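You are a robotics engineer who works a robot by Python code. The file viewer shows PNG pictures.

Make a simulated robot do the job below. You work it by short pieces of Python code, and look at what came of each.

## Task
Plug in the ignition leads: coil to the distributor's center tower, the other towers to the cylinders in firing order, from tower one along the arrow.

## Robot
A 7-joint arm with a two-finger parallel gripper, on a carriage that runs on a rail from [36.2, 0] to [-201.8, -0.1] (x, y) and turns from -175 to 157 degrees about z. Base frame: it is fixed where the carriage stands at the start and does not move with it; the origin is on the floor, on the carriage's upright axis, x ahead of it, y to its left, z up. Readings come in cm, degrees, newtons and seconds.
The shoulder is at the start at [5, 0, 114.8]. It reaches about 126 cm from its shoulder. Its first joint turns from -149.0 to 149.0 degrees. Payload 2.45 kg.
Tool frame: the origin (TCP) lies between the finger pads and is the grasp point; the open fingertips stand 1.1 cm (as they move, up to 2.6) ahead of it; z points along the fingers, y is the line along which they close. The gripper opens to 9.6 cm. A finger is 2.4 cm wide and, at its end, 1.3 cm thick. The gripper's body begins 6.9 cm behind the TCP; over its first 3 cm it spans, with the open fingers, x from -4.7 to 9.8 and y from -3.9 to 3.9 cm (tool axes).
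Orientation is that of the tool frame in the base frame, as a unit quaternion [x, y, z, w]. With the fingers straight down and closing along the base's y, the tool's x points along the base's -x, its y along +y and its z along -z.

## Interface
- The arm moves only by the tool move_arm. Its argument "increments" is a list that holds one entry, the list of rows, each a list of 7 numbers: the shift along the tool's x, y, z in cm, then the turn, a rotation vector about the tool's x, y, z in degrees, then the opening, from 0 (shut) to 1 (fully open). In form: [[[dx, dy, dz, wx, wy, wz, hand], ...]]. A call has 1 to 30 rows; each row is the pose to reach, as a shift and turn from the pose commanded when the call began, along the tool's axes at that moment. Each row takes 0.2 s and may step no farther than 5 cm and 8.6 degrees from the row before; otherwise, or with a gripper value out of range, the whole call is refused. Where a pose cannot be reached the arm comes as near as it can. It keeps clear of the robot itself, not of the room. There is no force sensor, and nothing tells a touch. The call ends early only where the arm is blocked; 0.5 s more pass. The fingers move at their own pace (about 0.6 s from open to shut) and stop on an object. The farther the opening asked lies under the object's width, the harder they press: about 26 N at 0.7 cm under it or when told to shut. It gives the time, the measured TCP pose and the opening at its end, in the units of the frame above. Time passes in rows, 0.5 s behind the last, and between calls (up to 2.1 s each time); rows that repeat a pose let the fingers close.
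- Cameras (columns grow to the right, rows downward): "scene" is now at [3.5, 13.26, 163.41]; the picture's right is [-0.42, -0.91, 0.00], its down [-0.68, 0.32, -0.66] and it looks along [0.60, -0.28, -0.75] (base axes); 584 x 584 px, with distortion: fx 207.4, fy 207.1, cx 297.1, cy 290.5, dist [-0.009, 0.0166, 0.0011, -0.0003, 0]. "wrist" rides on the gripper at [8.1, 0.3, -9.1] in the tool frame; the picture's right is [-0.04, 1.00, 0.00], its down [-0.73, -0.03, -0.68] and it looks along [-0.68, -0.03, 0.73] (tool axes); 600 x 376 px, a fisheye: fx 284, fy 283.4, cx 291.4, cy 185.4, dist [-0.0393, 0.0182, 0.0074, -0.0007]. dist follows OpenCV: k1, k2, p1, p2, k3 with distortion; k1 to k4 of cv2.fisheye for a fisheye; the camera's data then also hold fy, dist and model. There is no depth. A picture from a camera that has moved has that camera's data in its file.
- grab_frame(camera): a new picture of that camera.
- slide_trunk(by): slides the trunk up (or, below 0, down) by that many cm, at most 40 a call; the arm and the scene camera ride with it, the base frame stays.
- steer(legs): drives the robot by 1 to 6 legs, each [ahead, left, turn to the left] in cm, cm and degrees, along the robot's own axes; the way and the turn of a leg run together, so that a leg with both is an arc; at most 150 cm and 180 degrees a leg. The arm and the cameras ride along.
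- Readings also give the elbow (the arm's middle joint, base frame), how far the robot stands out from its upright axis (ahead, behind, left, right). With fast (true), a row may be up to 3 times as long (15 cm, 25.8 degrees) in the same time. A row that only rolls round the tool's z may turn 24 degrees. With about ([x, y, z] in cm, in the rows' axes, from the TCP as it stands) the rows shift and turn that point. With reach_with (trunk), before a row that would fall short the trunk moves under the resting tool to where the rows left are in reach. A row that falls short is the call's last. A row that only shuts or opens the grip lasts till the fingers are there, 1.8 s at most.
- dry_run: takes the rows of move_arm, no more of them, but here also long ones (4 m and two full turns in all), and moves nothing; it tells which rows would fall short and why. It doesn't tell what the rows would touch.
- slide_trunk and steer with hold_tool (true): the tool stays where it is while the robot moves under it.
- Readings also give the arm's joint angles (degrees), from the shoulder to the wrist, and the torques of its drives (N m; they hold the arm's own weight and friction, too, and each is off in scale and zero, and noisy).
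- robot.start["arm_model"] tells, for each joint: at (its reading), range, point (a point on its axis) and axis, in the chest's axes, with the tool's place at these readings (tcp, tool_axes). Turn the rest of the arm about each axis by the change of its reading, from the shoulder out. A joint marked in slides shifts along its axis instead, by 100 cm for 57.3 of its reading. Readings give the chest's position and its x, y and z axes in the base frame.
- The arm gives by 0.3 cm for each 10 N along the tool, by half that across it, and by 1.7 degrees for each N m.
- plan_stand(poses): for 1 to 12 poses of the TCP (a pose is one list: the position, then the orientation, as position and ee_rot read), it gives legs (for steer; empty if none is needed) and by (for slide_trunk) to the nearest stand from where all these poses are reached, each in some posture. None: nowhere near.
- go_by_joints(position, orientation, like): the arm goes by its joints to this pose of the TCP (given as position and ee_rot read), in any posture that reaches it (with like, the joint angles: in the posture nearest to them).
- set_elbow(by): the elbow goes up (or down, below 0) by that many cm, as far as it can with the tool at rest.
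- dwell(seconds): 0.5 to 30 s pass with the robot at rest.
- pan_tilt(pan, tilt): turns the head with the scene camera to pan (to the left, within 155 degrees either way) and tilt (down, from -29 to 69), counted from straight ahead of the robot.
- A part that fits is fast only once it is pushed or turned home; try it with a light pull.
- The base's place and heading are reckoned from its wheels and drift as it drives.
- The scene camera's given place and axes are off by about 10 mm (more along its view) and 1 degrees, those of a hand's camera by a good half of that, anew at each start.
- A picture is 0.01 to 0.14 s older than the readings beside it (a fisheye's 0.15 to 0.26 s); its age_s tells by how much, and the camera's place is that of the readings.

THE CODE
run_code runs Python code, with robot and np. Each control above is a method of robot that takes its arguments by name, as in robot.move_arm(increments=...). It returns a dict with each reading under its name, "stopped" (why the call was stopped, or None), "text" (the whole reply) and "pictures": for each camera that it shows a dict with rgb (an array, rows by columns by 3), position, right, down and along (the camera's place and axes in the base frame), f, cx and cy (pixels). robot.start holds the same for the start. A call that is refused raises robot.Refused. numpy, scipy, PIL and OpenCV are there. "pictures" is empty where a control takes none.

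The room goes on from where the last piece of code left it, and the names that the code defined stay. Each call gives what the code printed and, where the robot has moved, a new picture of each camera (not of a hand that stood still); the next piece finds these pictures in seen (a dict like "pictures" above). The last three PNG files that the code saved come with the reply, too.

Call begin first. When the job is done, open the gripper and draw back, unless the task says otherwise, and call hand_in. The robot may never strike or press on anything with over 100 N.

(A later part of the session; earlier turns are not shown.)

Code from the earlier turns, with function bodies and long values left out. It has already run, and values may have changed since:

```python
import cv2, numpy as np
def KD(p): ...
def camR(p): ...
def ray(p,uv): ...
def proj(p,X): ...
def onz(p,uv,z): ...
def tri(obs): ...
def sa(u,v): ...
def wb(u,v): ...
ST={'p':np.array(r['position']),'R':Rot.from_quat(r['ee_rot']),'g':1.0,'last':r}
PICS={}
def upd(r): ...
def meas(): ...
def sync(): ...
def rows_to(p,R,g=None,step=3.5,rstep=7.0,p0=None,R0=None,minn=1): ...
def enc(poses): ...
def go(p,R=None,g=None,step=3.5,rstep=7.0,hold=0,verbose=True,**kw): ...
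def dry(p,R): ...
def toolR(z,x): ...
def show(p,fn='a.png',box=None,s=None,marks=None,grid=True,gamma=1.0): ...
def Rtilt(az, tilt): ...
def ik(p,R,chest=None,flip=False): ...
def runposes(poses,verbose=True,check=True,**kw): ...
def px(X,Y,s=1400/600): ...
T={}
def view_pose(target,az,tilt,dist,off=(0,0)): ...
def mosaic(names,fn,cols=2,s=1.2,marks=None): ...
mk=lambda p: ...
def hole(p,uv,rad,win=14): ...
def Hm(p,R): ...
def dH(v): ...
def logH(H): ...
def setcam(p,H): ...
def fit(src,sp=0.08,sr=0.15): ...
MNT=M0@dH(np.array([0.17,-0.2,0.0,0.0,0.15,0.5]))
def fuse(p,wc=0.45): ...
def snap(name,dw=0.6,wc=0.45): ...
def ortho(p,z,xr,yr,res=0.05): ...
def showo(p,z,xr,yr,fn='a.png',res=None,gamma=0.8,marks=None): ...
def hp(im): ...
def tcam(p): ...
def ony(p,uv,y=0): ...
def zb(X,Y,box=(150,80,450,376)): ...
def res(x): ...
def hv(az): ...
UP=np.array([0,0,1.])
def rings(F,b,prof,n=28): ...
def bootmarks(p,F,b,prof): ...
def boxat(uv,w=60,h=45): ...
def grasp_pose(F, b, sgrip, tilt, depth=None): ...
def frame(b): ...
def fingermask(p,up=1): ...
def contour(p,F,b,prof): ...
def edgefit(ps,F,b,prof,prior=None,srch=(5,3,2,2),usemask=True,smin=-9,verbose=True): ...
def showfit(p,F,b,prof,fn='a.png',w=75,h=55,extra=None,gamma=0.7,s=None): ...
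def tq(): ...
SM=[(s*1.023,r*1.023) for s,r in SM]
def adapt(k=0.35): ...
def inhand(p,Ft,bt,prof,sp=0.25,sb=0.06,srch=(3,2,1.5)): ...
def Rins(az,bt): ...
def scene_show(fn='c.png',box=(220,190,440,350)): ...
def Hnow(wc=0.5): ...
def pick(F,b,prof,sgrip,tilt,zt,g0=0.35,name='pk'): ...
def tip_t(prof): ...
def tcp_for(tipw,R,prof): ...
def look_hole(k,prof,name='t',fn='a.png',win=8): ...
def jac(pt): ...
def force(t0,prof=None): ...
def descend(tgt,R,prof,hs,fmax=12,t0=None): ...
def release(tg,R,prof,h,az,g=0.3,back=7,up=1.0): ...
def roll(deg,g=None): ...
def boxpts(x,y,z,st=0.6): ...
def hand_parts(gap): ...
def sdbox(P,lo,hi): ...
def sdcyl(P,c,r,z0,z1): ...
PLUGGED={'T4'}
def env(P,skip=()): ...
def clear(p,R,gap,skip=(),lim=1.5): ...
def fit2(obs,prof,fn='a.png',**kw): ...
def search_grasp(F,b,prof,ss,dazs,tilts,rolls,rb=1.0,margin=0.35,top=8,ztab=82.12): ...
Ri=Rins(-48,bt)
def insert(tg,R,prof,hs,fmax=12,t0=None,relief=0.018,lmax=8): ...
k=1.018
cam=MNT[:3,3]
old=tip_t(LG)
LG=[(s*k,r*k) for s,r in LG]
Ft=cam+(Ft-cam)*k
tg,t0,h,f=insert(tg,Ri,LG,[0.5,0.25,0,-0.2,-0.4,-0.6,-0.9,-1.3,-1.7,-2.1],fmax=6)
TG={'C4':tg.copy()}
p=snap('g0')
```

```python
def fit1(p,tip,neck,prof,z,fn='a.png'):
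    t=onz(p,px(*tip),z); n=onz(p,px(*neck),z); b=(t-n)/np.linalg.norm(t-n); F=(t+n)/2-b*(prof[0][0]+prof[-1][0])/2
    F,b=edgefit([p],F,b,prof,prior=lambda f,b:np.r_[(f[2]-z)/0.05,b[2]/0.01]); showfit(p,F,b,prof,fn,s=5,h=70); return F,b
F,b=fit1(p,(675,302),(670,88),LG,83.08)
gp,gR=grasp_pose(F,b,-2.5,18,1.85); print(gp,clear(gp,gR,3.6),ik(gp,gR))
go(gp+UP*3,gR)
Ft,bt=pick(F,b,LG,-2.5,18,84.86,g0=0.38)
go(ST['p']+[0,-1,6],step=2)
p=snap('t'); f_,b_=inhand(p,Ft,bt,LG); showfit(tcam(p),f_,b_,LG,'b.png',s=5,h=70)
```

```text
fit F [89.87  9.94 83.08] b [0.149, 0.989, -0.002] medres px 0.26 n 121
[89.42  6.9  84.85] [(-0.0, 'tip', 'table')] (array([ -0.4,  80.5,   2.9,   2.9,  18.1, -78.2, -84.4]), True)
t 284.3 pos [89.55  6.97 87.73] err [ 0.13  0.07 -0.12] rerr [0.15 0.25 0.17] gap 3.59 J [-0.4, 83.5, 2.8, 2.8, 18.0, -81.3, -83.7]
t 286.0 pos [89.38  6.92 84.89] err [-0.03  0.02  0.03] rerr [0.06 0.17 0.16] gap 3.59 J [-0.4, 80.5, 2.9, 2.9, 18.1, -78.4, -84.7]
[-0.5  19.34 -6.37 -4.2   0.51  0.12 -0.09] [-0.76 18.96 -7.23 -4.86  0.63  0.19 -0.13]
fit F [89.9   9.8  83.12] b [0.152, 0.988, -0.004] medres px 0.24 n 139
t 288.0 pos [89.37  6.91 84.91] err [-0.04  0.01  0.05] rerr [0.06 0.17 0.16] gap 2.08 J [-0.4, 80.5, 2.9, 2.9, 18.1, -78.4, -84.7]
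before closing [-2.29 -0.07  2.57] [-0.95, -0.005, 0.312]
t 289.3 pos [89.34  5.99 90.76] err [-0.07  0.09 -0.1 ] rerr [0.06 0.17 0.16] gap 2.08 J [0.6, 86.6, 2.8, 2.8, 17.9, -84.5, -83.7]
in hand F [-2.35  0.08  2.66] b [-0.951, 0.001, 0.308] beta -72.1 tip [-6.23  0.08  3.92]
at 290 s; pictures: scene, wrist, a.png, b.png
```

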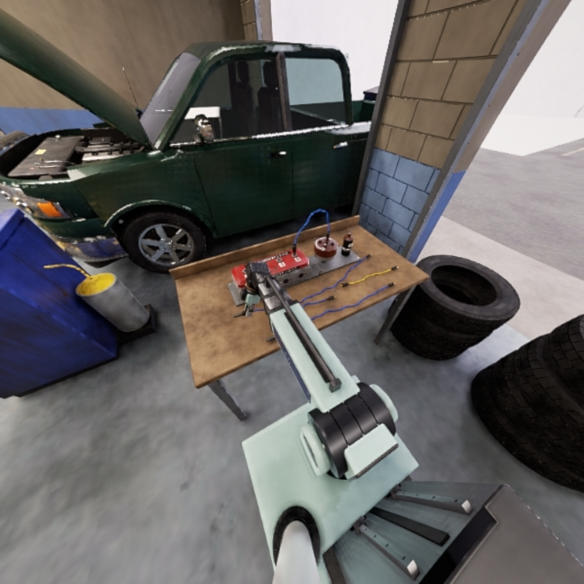

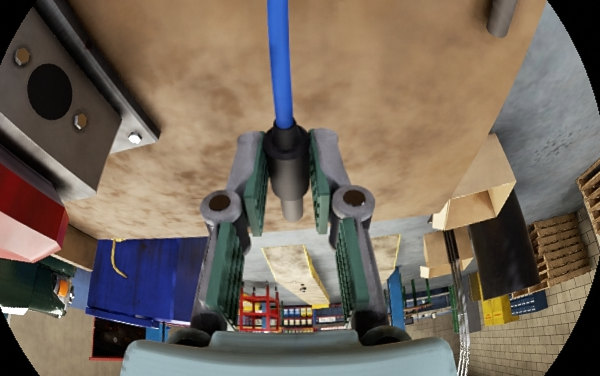

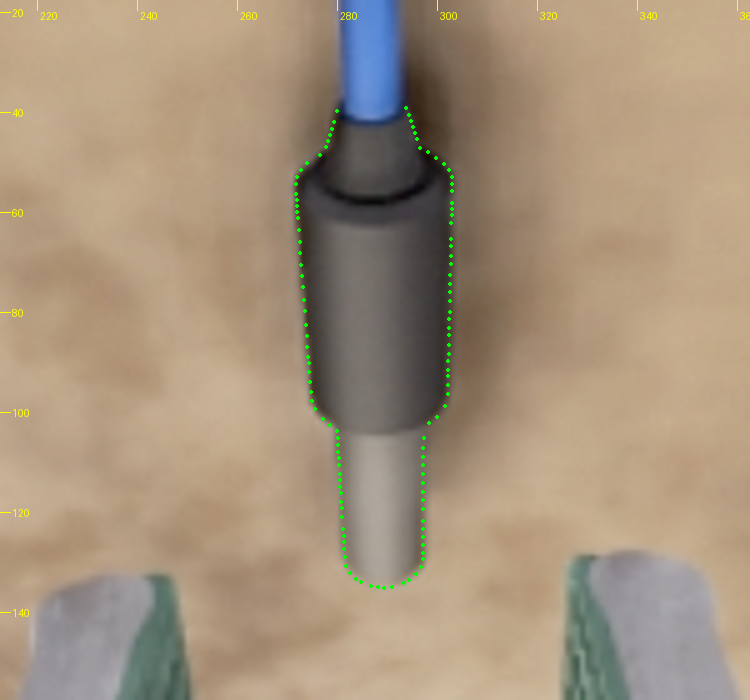

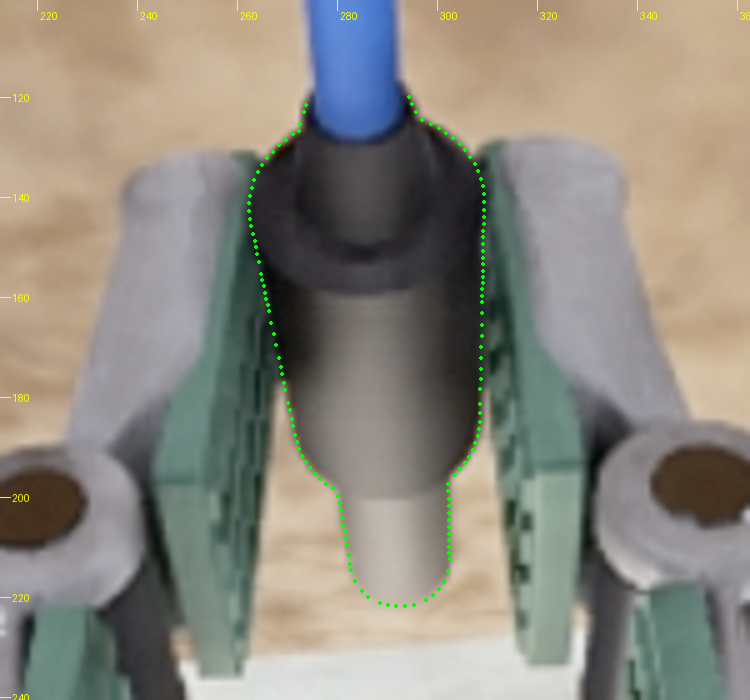

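```python
Ft,bt=f_,b_
Ri=Rins(-103,bt)
for h in (2,-2.5): pp=tcp_for(T['C3']+UP*h,Ri,LG); print(ik(pp,Ri),clear(pp,Ri,2.1))
go([89,-4,97],Rtilt(-100,25),step=2,rstep=5)
go([94,-12,103],Ri,step=2,rstep=5)
p=snap('t',1.5); f_,b_=inhand(p,Ft,bt,LG); scene_show()
```

```text
(array([  -2.8,   87.6,   10.2,   10.2,  -70.8, -104.2,  -82.6]), True) []
(array([  -2.8,   84.4,   10.3,   10.3,  -70.1, -103.1,  -79.5]), True) []
t 292.3 pos [88.97 -4.   97.07] err [-0.03  0.    0.07] rerr [ 0.15 -0.11  0.21] gap 2.08 J [-5.0, 91.9, 3.4, 3.4, -24.3, -97.9, -77.3]
t 294.9 pos [ 94.06 -12.01 102.94] err [ 0.06 -0.01 -0.06] rerr [-0.   -0.11  0.19] gap 2.08 J [-7.1, 85.5, 5.8, 5.8, -69.7, -107.4, -79.1]
in hand F [-2.38  0.08  2.72] b [-0.954, 0.002, 0.301] beta -72.5 tip [-6.27  0.08  3.95]
at 296 s; pictures: scene, wrist, c.png
```

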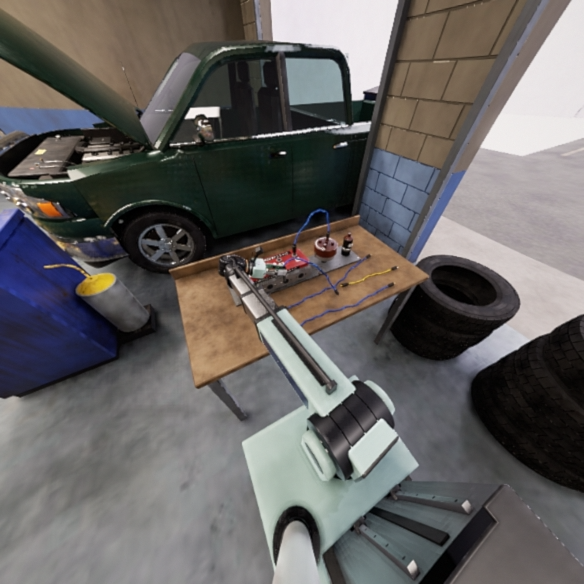

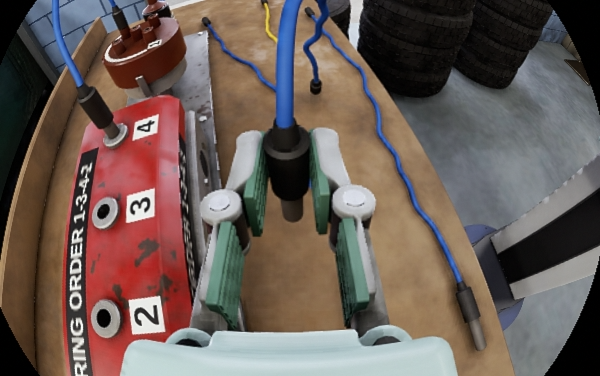

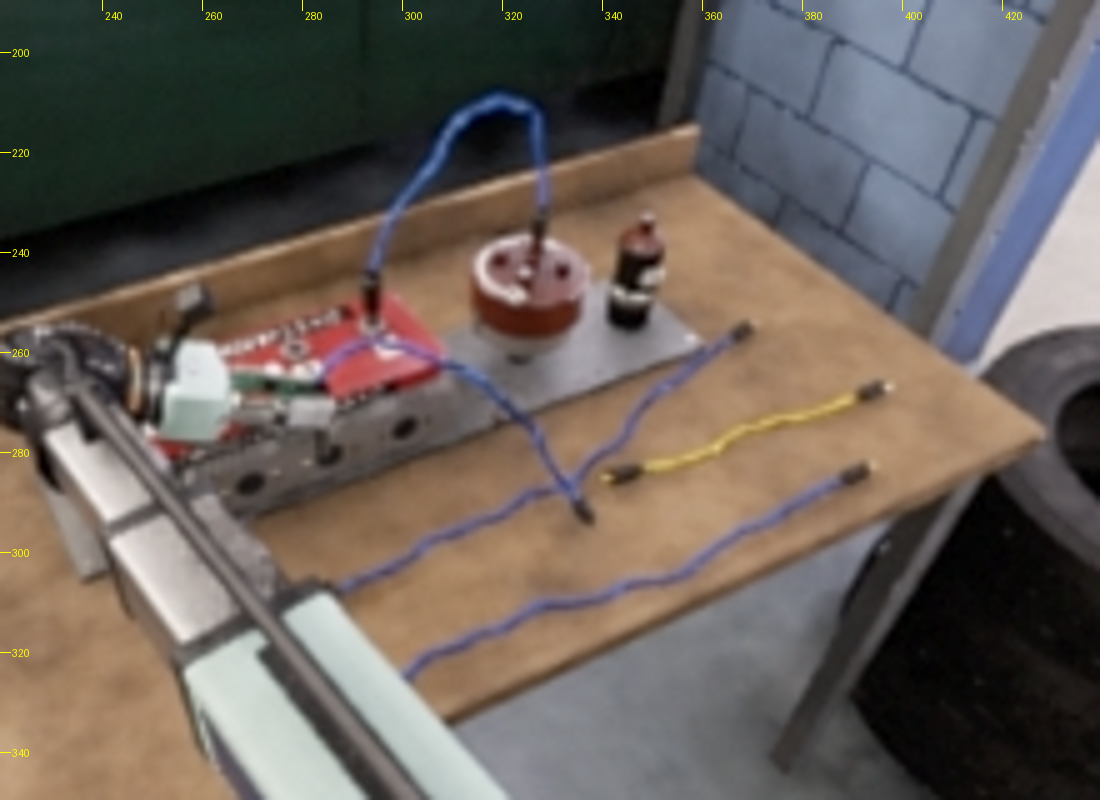

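```python
Ft,bt=(Ft+f_)/2,(bt+b_)/2; Ri=Rins(-108,bt); print(ik(tcp_for(T['C3']+UP*2,Ri,LG),Ri))
go(tcp_for(T['C3']+UP*2.0-[4,0,0],Ri,LG),Ri,step=1.5)
go(tcp_for(T['C3']+UP*2.2,Ri,LG),Ri,step=1.5)
p=look_hole('C3',LG,'h0'); scene_show('b.png')
```

```text
(array([  -2.4,   87.6,   10.7,   10.7,  -70.4, -108.6,  -81. ]), True)
t 298.8 pos [106.04 -16.14 104.49] err [ 0.1   0.07 -0.16] rerr [-0.04  0.16  0.03] gap 2.08 J [-2.6, 87.4, 9.6, 9.6, -70.4, -108.5, -81.0]
t 299.9 pos [109.93 -16.2  104.83] err [-0.01  0.01 -0.02] rerr [0.09 0.14 0.01] gap 2.08 J [-2.5, 87.7, 10.7, 10.7, -70.5, -108.6, -81.3]
   T3 [205.79  36.01] offset [-0.13  0.16  0.  ] r 0.14
tip - socket [0.01 0.02 2.19]
at 301 s; pictures: scene, wrist, a.png, b.png
```

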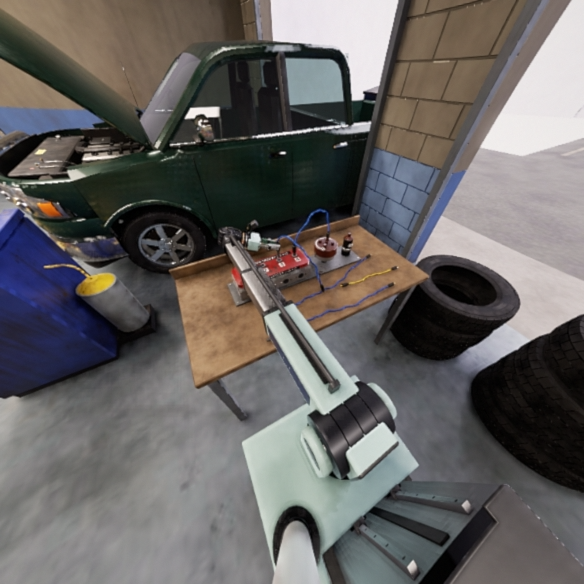

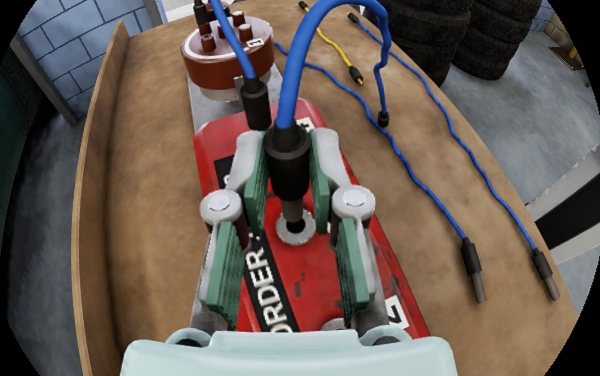

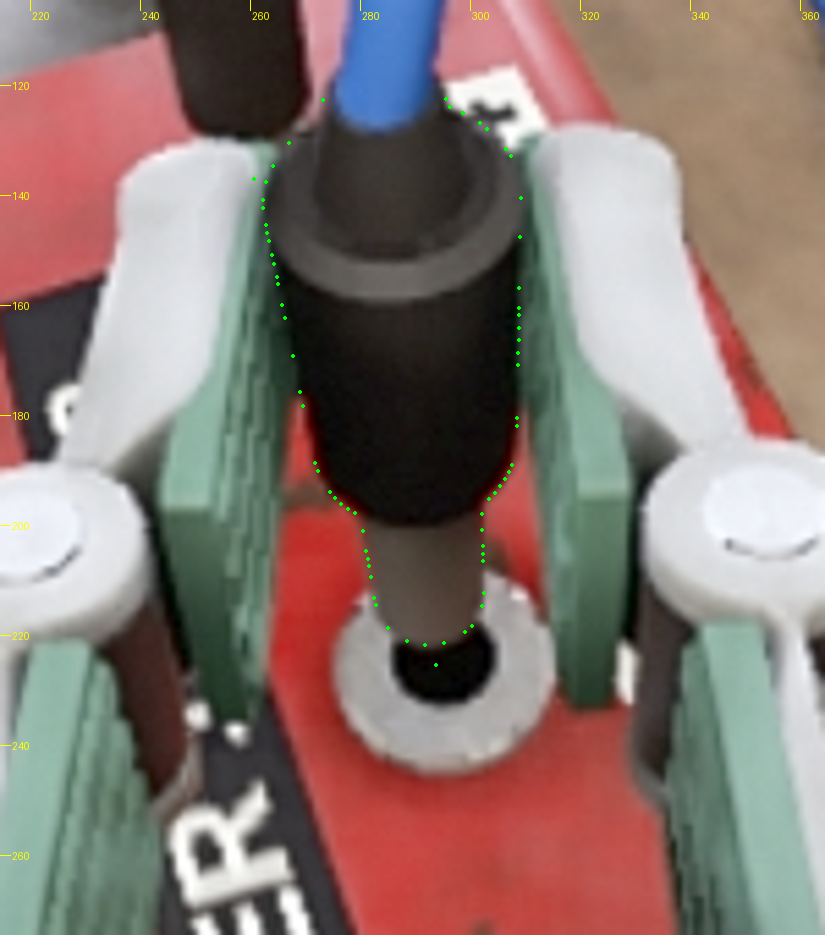

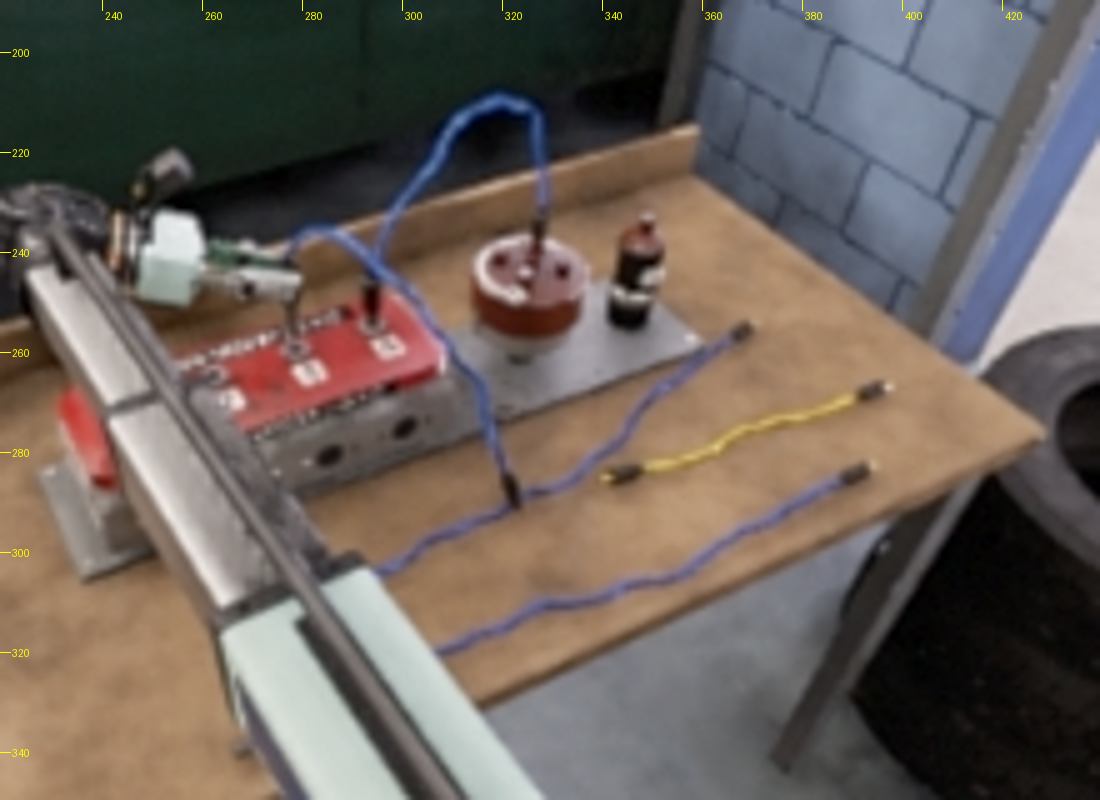

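```python
def hz(X,Y): return np.array([215+X/5.5-.5,105+Y/5.5-.5])
hw=onz(p,(295.1,224.0),95.5); print(hw-T['C3'])
tg=hw.copy()
go(tcp_for(tg+UP*0.9,Ri,LG),Ri,step=0.7)
tg,t0,h,f=insert(tg,Ri,LG,[0.5,0.25,0,-0.2,-0.4,-0.6,-0.9,-1.3,-1.7,-2.1],fmax=6); print(tg-T['C3'])
p=look_hole('C3',LG,'h2','a.png'); scene_show('b.png')
```

```text
[-0.13 -0.07  0.  ]
t 301.6 pos [109.75 -16.16 103.48] err [-0.07  0.12 -0.07] rerr [-0.1   0.08  0.18] gap 2.08 J [-2.4, 86.7, 10.7, 10.7, -70.2, -108.2, -80.4]
h  0.50 tip [0.11 0.07 0.52] F [0. 0. 0.] rerr [-0.1  0.1  0.2]
h  0.25 tip [ 0.02 -0.04  0.41] F [ 0.3  0.6 -0.2] rerr [-0.1  0.2  0.1]
h  0.00 tip [ 0.01 -0.09 -0.06] F [0.2 0.3 0.2] rerr [-0.1  0.2  0.1]
h -0.20 tip [ 0.07  0.11 -0.32] F [0.9 0.1 0. ] rerr [-0.1  0.2  0.1]
h -0.40 tip [ 0.05  0.05 -0.36] F [0.1 0.2 0.6] rerr [-0.1  0.2  0.1]
h -0.60 tip [-0.    0.01 -0.58] F [ 0.3  0.2 -0.3] rerr [0.2 0.1 0.1]
h -0.90 tip [ 0.04 -0.06 -0.94] F [0.8 0.6 0.2] rerr [-0.   0.2  0. ]
h -1.30 tip [ 0.03  0.1  -1.34] F [0.5 0.9 0. ] rerr [-0.   0.2  0. ]
h -1.70 tip [ 0.02  0.1  -1.5 ] F [0.7 0.1 1.8] rerr [-0.2  0.2  0.1]
h -2.10 tip [-0.05  0.15 -1.86] F [1.5 1.5 3.8] rerr [-0.1  0.1  0.2]
[-0.1  -0.04  0.  ]
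tip - socket [-0.14 -0.01 -2.  ]
at 309 s; pictures: scene, wrist, a.png, b.png
```

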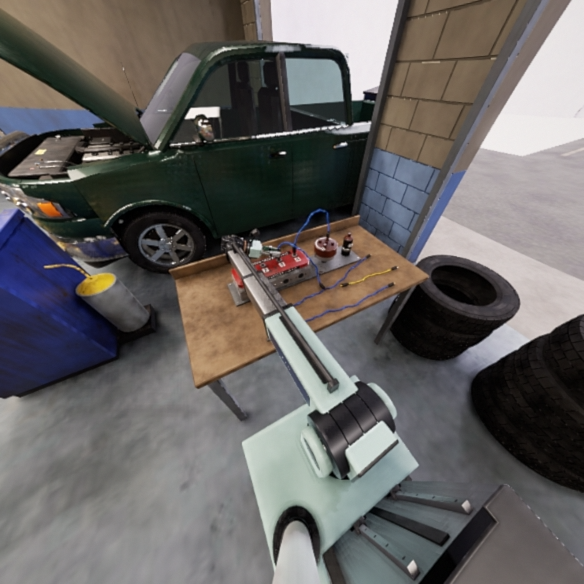

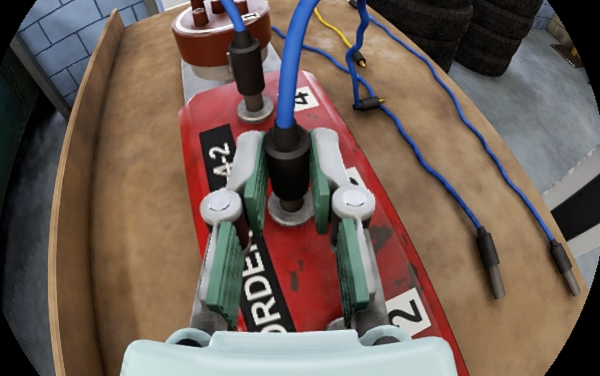

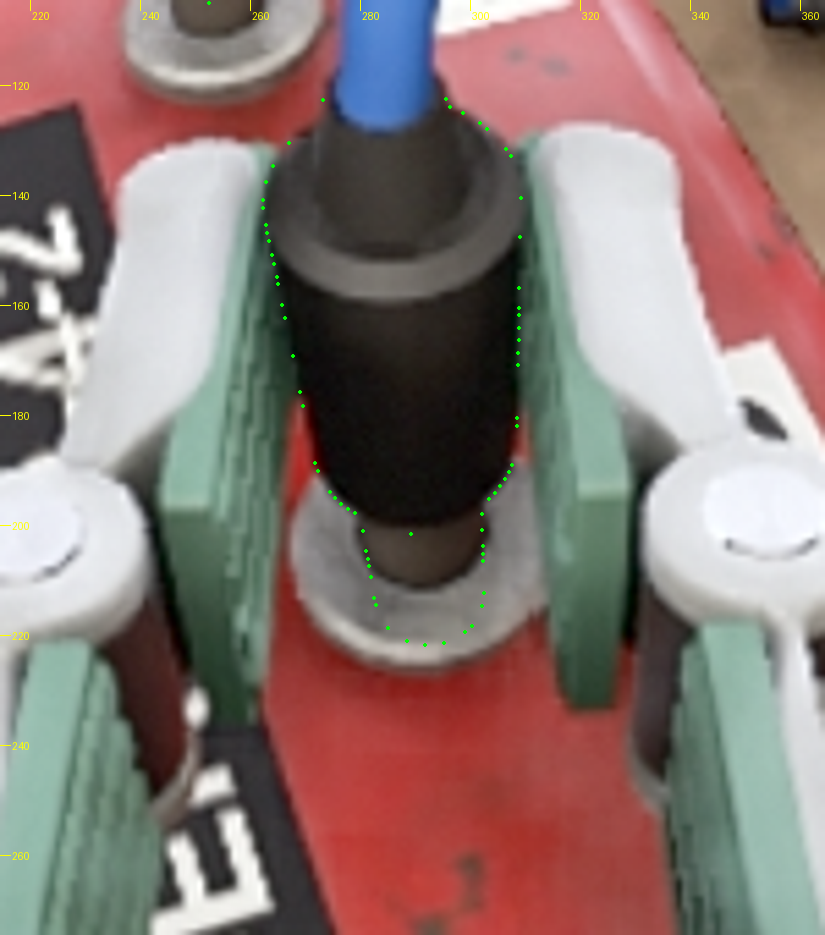

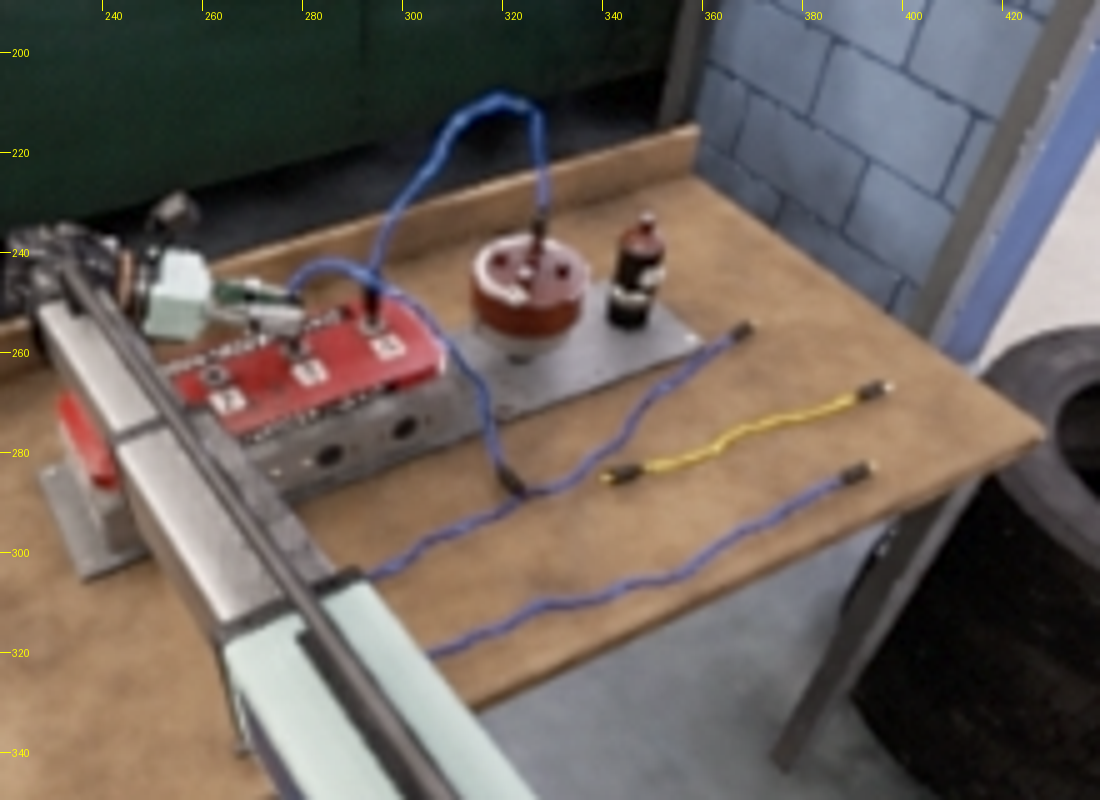

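```python
TG['C3']=tg.copy()
release(tg,Ri,LG,-2.0,-108,g=0.36,back=9,up=4); PLUGGED.add('C3')
go([100,-4,107],Rtilt(-90,45))
go([86,-8,104],Rtilt(-90,0))
roll(180)
go([84,-24,98],Rtilt(60,15))
p=snap('g1'); show(p,'a.png')
go([82,-38,94],Rtilt(15,20))
p=snap('g2'); show(p,'b.png')
```

```text
t 313.4 pos [112.73  -7.77 104.59] err [ 0.11 -0.07 -0.06] rerr [-0.08  0.21  0.08] gap 3.48 J [-8.0, 87.6, 11.7, 11.7, -69.5, -113.8, -79.3]
t 315.1 pos [ 99.88  -4.07 107.03] err [-0.12 -0.07  0.03] rerr [-0.08 -0.   -0.  ] gap 3.48 J [-9.6, 96.3, 6.4, 6.4, -45.3, -101.1, -87.8]
t 317.0 pos [ 86.05  -7.95 104.07] err [0.05 0.05 0.07] rerr [-0.08  0.08  0.16] gap 3.48 J [8.4, 101.5, 2.5, 2.5, -0.1, -101.5, -98.7]
t 319.4 pos [ 86.07  -8.03 103.94] err [ 0.07 -0.03 -0.06] rerr [-0.08  0.08  0.08] gap 3.48 J [8.5, 101.4, 2.5, 2.5, 0.0, -101.5, 81.3]
t 321.0 pos [ 84.06 -24.13  98.08] err [ 0.06 -0.13  0.08] rerr [ 0.28 -0.1   0.07] gap 3.48 J [30.9, 94.2, 3.0, 3.0, 15.2, -94.4, 90.0]
t 323.5 pos [ 81.89 -38.    93.89] err [-0.11  0.   -0.11] rerr [-0.14  0.11  0.27] gap 3.48 J [43.5, 89.6, 3.4, 3.4, 17.1, -79.6, 119.5]
at 324 s; pictures: scene, wrist, a.png, b.png
```

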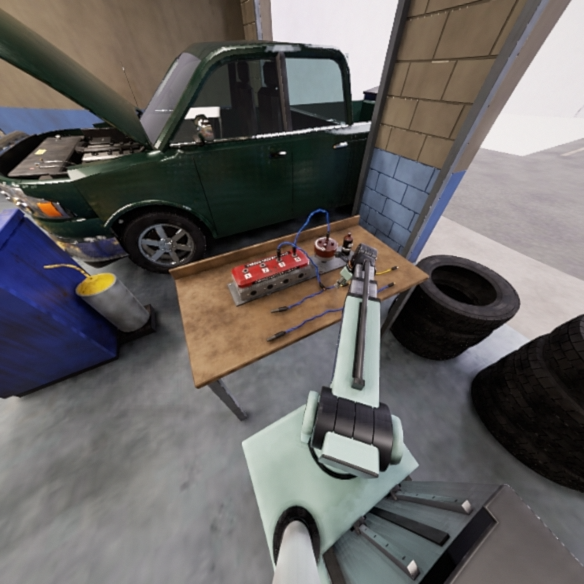

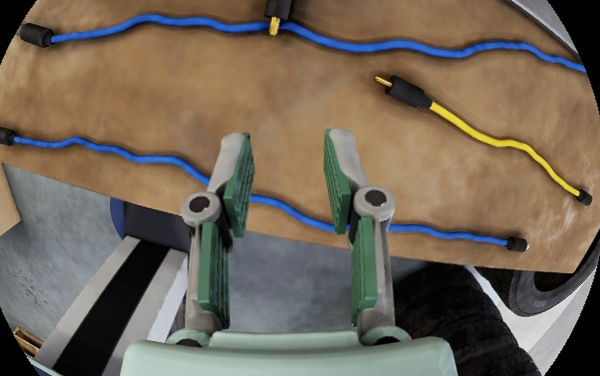

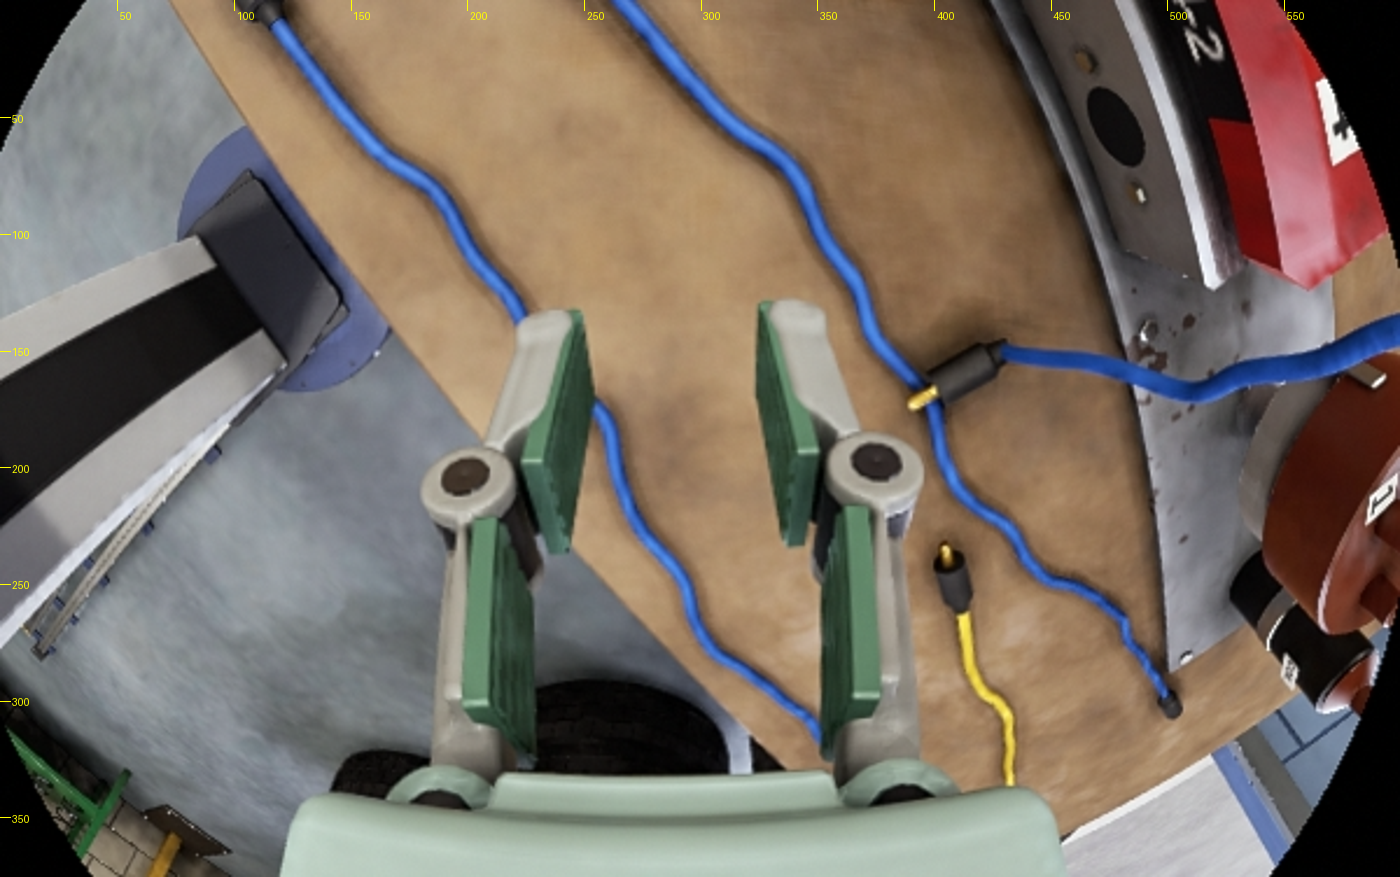

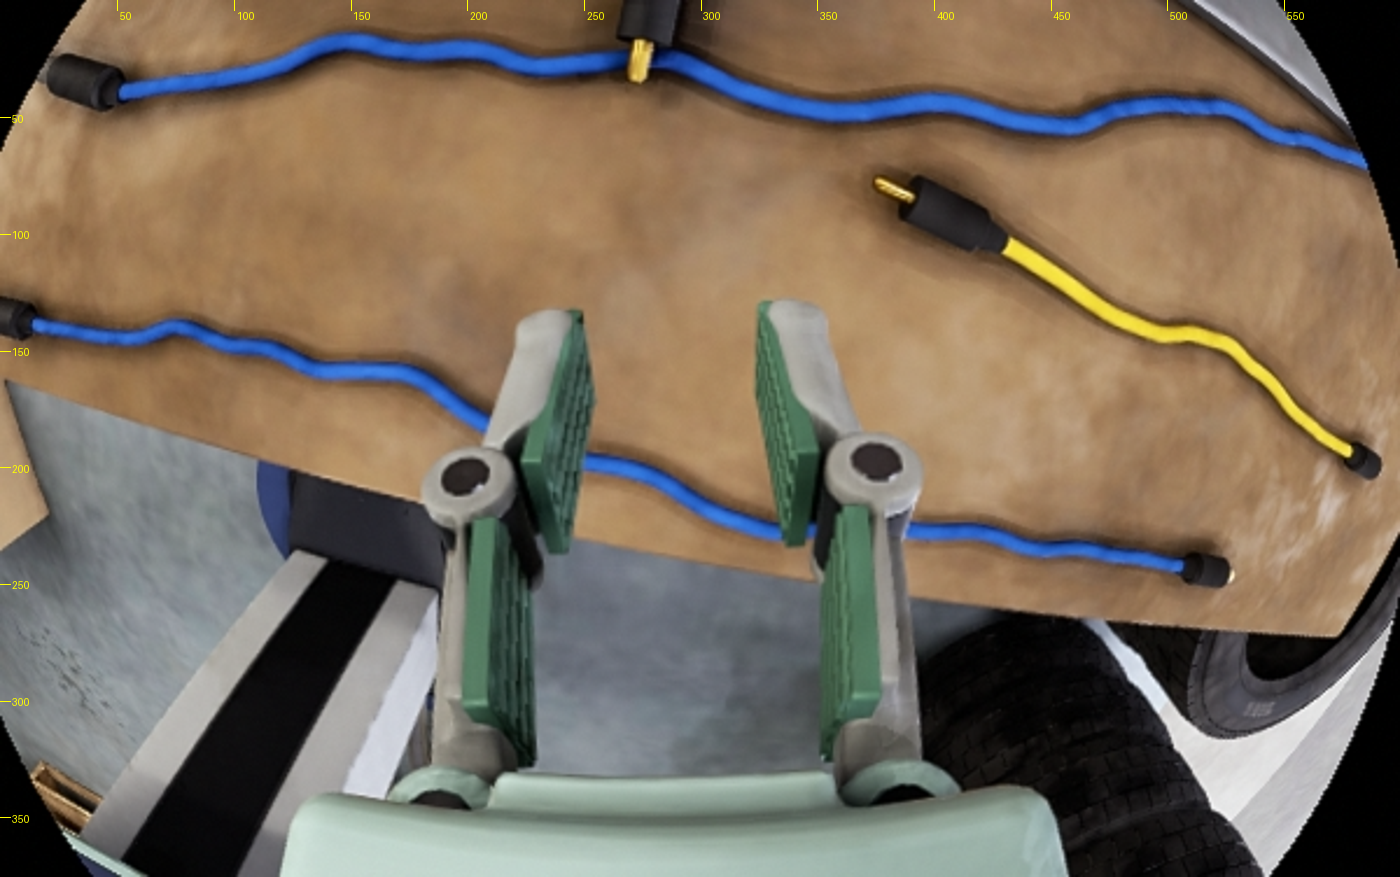

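```python
go([87,-37,91],Rtilt(5,20))
p=snap('g3'); show(p,'b.png')
```

```text
t 325.1 pos [ 86.96 -37.18  91.16] err [-0.04 -0.18  0.16] rerr [-0.1   0.39  0.11] gap 3.48 J [38.8, 86.9, 4.0, 4.0, 14.0, -72.9, 133.5]
at 326 s; pictures: scene, wrist, b.png
```

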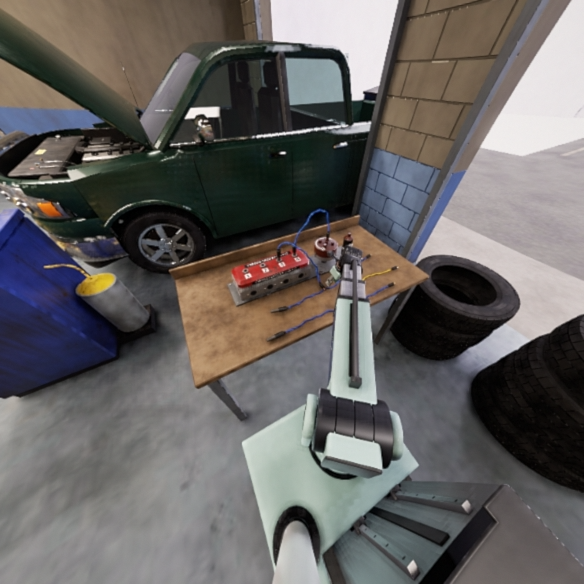

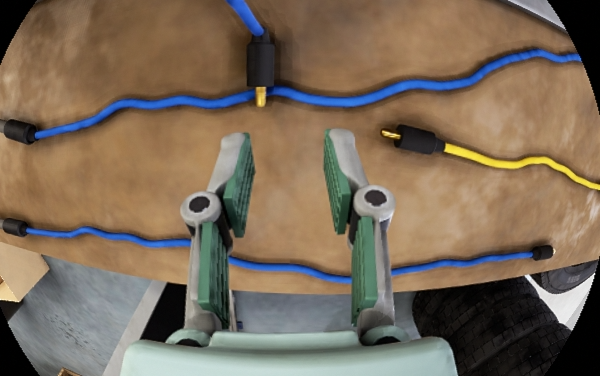

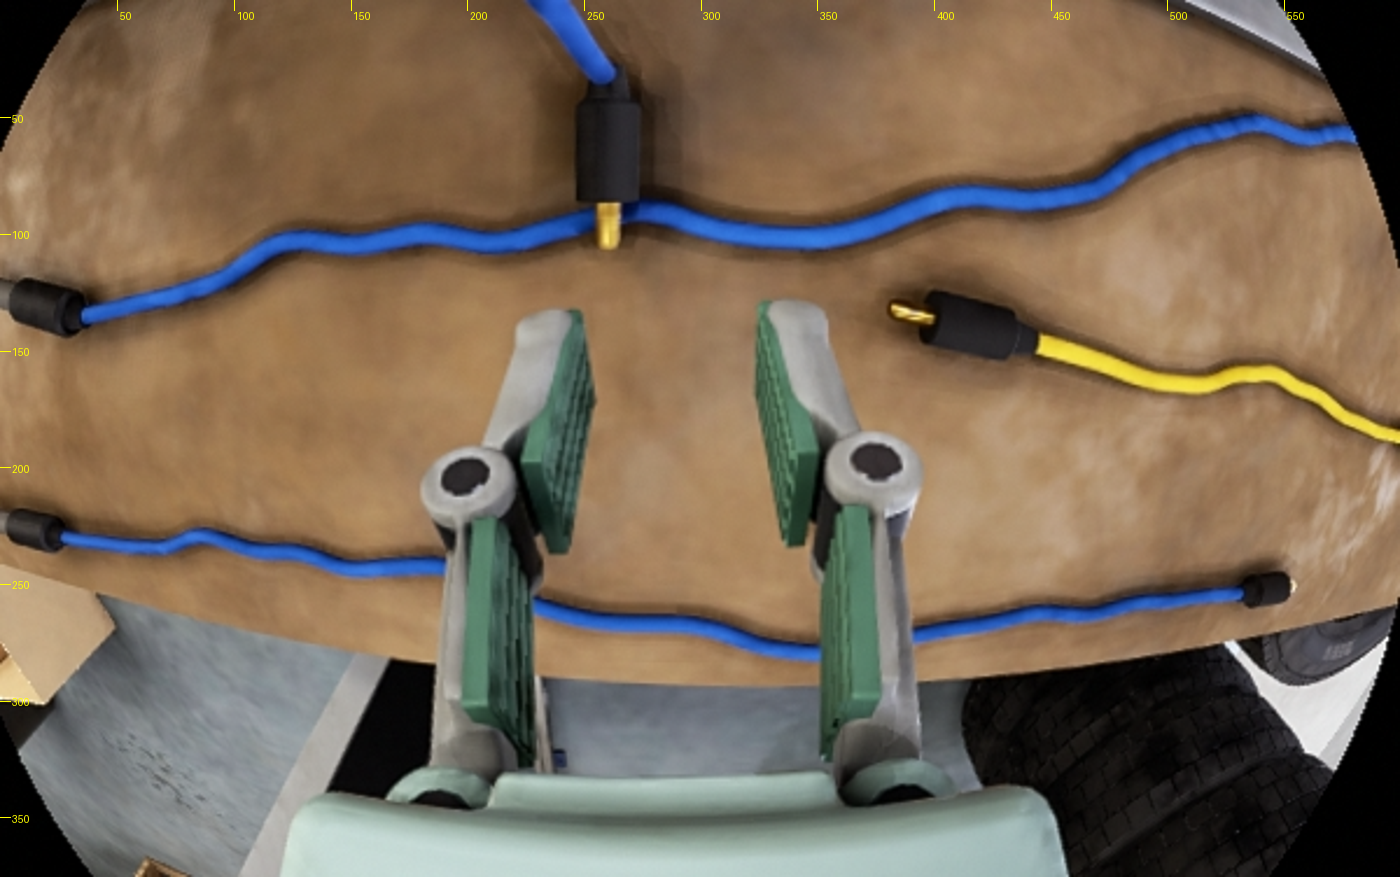

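```python
F,b=fit2([('g1',(909,406),(1004,350)),('g3',(608,249),(607,68))],SM)
print('lead C',onz(PICS['g3'],[px(540,228),px(580,220),px(650,211),px(690,218)],82.4))
for tl in (5,10,15):
    gp,gR=grasp_pose(F,b,-1.9,tl,1.85); print(tl,gp,clear(gp,gR,3.4,lim=2),ik(gp,gR), gp+gR.apply([-1.2,0,2.6]))
```

```text
[ 89.29 -35.06  83.01] [ 94.54 -34.89  83.14] [array([ 0.1, -0.1]), array([0. , 0.1])] [array([ 0.9, -0.6]), array([0.2, 1.6])] 5.254212116149661
fit F [ 90.73 -35.03  83.02] b [-0.999, -0.038, -0.034] medres px 0.43 n 176
az -177.83765303857913 el -1.9755603348514428
lead C [[ 89.84 -32.91  82.4 ]
 [ 90.09 -34.13  82.4 ]
 [ 90.41 -36.2   82.4 ]
 [ 90.24 -37.39  82.4 ]]
5 [ 92.73 -34.96  84.93] [(-0.81, 'cam', 'engine'), (0.25, 'tip', 'table')] (array([ 29.8,  83.3,   7. ,   7. ,  -1.6, -85.9, 148.2]), True) [ 91.39 -35.01  82.4 ]
10 [ 92.89 -34.95  84.92] [(-1.27, 'cam', 'engine'), (0.15, 'tip', 'table')] (array([ 28.9,  83.3,   7.5,   7.5,  -4.1, -90.2, 149.1]), True) [ 91.34 -35.01  82.51]
15 [ 93.05 -34.95  84.89] [(-1.31, 'cam', 'engine'), (0.06, 'tip', 'table')] (array([ 28.1,  83.2,   8.1,   8.1,  -6.5, -94.5, 149.9]), True) [ 91.29 -35.01  82.62]
at 326 s; pictures: a.png
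```

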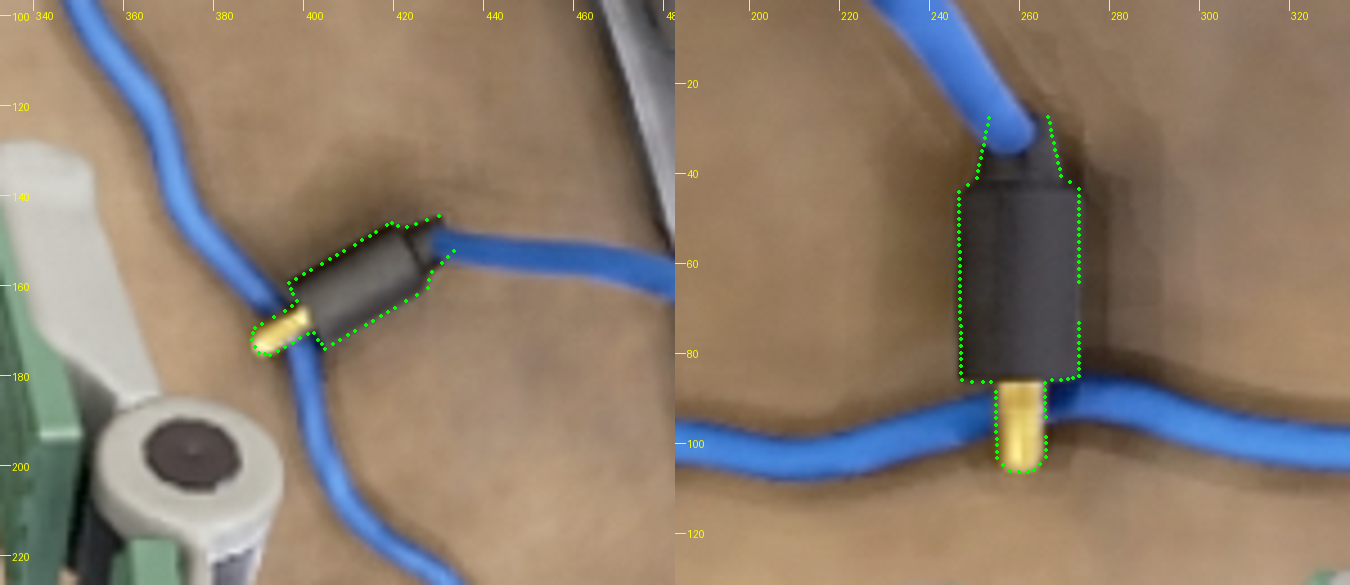

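```python
G=search_grasp(F,b,SM,[-1.8],[-10,-14,-17],[-4,-8,-10],[-6,-3,0,3,6],rb=0.87,top=10,ztab=82.08)
```

```text
(2.04, -1.8, -17, -4, 3, np.float64(3.26), np.float64(1.85), -85, [(2.04, 'cam', 'engine'), (2.77, 'cam', 'dist')])
(1.9, -1.8, -17, -8, 3, np.float64(3.27), np.float64(1.93), -81, [(1.9, 'cam', 'dist'), (2.0, 'cam', 'engine')])
(1.59, -1.8, -17, -4, 0, np.float64(3.26), np.float64(1.7), -84, [(1.59, 'cam', 'engine')])
(1.59, -1.8, -17, -8, 0, np.float64(3.27), np.float64(1.78), -80, [(1.59, 'cam', 'engine'), (2.26, 'cam', 'dist')])
(1.59, -1.8, -17, -10, 0, np.float64(3.27), np.float64(1.82), -78, [(1.59, 'cam', 'engine'), (1.89, 'cam', 'dist')])
(1.55, -1.8, -14, -4, 3, np.float64(3.1), np.float64(1.85), -85, [(1.55, 'cam', 'engine'), (2.89, 'cam', 'dist')])
(1.52, -1.8, -14, -8, 3, np.float64(3.11), np.float64(1.93), -81, [(1.52, 'cam', 'engine'), (2.09, 'cam', 'dist')])
(1.12, -1.8, -14, -4, 0, np.float64(3.1), np.float64(1.7), -84, [(1.12, 'cam', 'engine')])
(1.12, -1.8, -14, -8, 0, np.float64(3.1), np.float64(1.78), -80, [(1.12, 'cam', 'engine'), (2.51, 'cam', 'dist')])
(1.12, -1.8, -14, -10, 0, np.float64(3.11), np.float64(1.82), -78, [(1.12, 'cam', 'engine'), (2.17, 'cam', 'dist')])
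at 326 s; pictures: none, as the robot has not moved
```

```python
G=search_grasp(F,b,SM,[-2.0],[-17],[-8],[0],rb=0.87,ztab=82.08); gp,gR=G[0][9:]; z=gR.apply([0,0,1]); print(ik(gp,gR))
def grip_at(gp,gR,F,b,prof,s,g0,ds=(3,2,1,0.4,0),appr=None,out=None):
    global Ft,bt
    z=gR.apply([0,0,1]) if appr is None else appr; t0=None
    go(gp-z*(ds[0]+1.5),gR,g=g0,step=2,rstep=5,verbose=False)
    for d in ds:
        go(gp-z*d,gR,verbose=False,hold=1)
        if t0 is None: t0=tq()
        f=force(t0); print(d,f.round(1),meas()[0]-ST['p'])
        if np.linalg.norm(f)>5: print('contact'); return False
    p=snap('gr'); F2,b2=edgefit([p],F,b,prof,prior=lambda f,bb:np.r_[(f-F)/0.15,(bb-b)/0.03],srch=(4,2,2)); showfit(p,F2,b2,prof,'a.png',s=5,h=70)
    go(gp,g=0,hold=3)
    Hi=np.linalg.inv(p['H']); Ft=Hi[:3,:3]@F2+Hi[:3,3]; bt=Hi[:3,:3]@b2; c=Ft+s*bt; bt[1]=0; bt/=np.linalg.norm(bt); Ft=c-s*bt; Ft[1]=0.08; print('pred',Ft,bt)
    return True
go(gp-z*6-[4,0,0],gR,g=0.35)
if grip_at(gp,gR,F,b,SM,-2.0,0.35,appr=-UP):
    go(gp+[-0.5,0,2.5],step=1)
    p=snap('t'); f_,b_=inhand(p,Ft,bt,SM,sp=0.3,sb=0.08,srch=(4,3,2)); showfit(tcam(p),f_,b_,SM,'b.png',s=5,h=70)
```

```text
(1.53, -2.0, -17, -8, 0, np.float64(3.27), np.float64(1.77), -80, [(1.53, 'cam', 'engine'), (2.13, 'cam', 'dist')])
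(array([ 29.6,  83.3,   7.7,   7.7,  -2. , -91.1, 165.3]), True)
t 327.3 pos [ 89.82 -35.29  90.85] err [ 0.05 -0.06  0.07] rerr [ 0.01  0.21 -0.25] gap 3.32 J [31.0, 88.0, 6.8, 6.8, -2.3, -95.7, 163.8]
3 [0. 0. 0.] [ 0.06 -0.06  0.06]
2 [-0.2  0.4 -0.2] [-0.01 -0.19  0.02]
1 [ 0.1  0.2 -0.2] [0.05 0.01 0.11]
0.4 [ 0.2 -0.1  0. ] [0.03 0.12 0.05]
0 [-0.2 -0.  -0.4] [-0.02  0.1   0.08]
fit F [ 90.9  -34.93  83.1 ] b [-0.999, 0.042, -0.001] medres px 0.31 n 117
t 333.8 pos [ 92.95 -34.92  84.91] err [-0.02  0.1   0.07] rerr [ 0.02  0.21 -0.14] gap 1.76 J [29.6, 83.3, 7.7, 7.7, -2.1, -91.1, 165.4]
pred [-1.81  0.08  2.07] [-0.99  0.    0.14]
t 335.0 pos [ 92.42 -35.09  87.32] err [-0.05 -0.07 -0.02] rerr [ 0.02  0.21 -0.14] gap 1.76 J [29.8, 85.2, 7.5, 7.5, -2.1, -93.0, 165.1]
in hand F [-1.66  0.11  2.12] b [-0.991, 0.007, 0.131] beta -82.5 tip [-3.08  0.12  2.31]
at 336 s; pictures: scene, wrist, a.png, b.png
```

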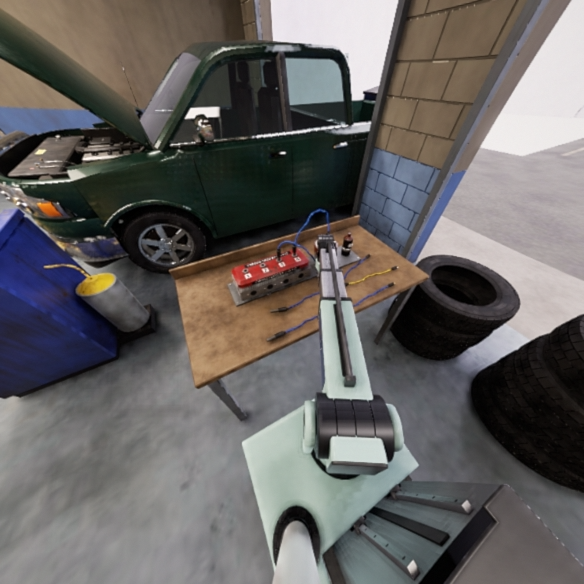

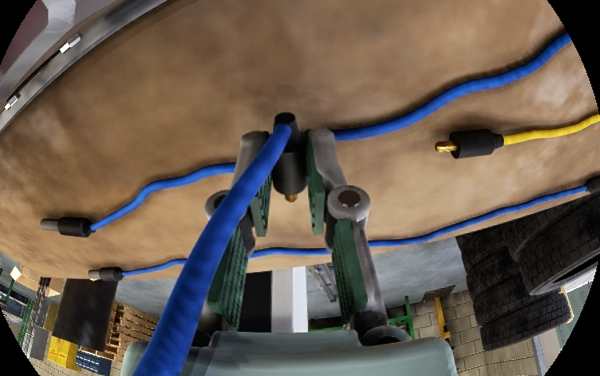

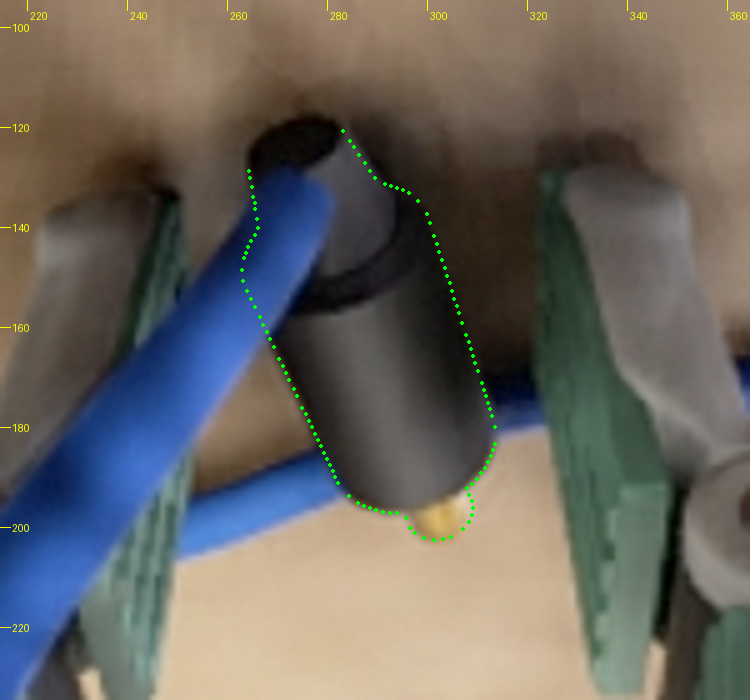

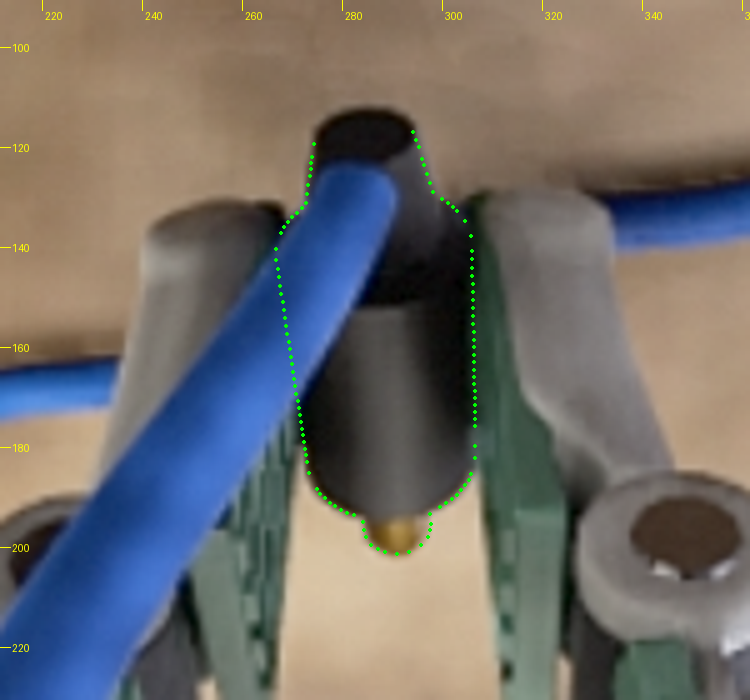

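```python
Ft,bt=(Ft+f_)/2,(bt+b_)/2; bt/=np.linalg.norm(bt)
go([91.5,-36,89.5],Rtilt(5,25),step=1.5,rstep=4)
go([92,-38,95],Rtilt(15,55),step=1.5,rstep=4)
p=snap('t'); show(p,'a.png',s=1.5)
go([97,-42,104],Rins(15,bt),step=1.5,rstep=4)
p=snap('t'); f_,b_=inhand(p,Ft,bt,SM); showfit(tcam(p),f_,b_,SM,'b.png',s=5,h=70); scene_show()
```

```text
t 338.2 pos [ 91.53 -36.04  89.6 ] err [ 0.03 -0.04  0.1 ] rerr [-0.19 -0.1   0.12] gap 1.76 J [36.5, 84.8, 4.5, 4.5, 17.7, -66.5, 133.7]
t 340.2 pos [ 92.02 -38.02  94.97] err [ 0.02 -0.02 -0.03] rerr [-0.01  0.21 -0.09] gap 1.76 J [45.3, 83.0, 4.1, 4.1, 53.4, -61.8, 102.2]
t 343.0 pos [ 96.97 -42.03 103.95] err [-0.03 -0.03 -0.05] rerr [-0.03  0.22 -0.19] gap 1.76 J [47.6, 83.1, 5.4, 5.4, 84.6, -62.1, 86.6]
in hand F [-1.73  0.08  2.21] b [-0.993, -0.002, 0.117] beta -83.3 tip [-3.15  0.08  2.38]
at 344 s; pictures: scene, wrist, a.png, b.png, c.png
```

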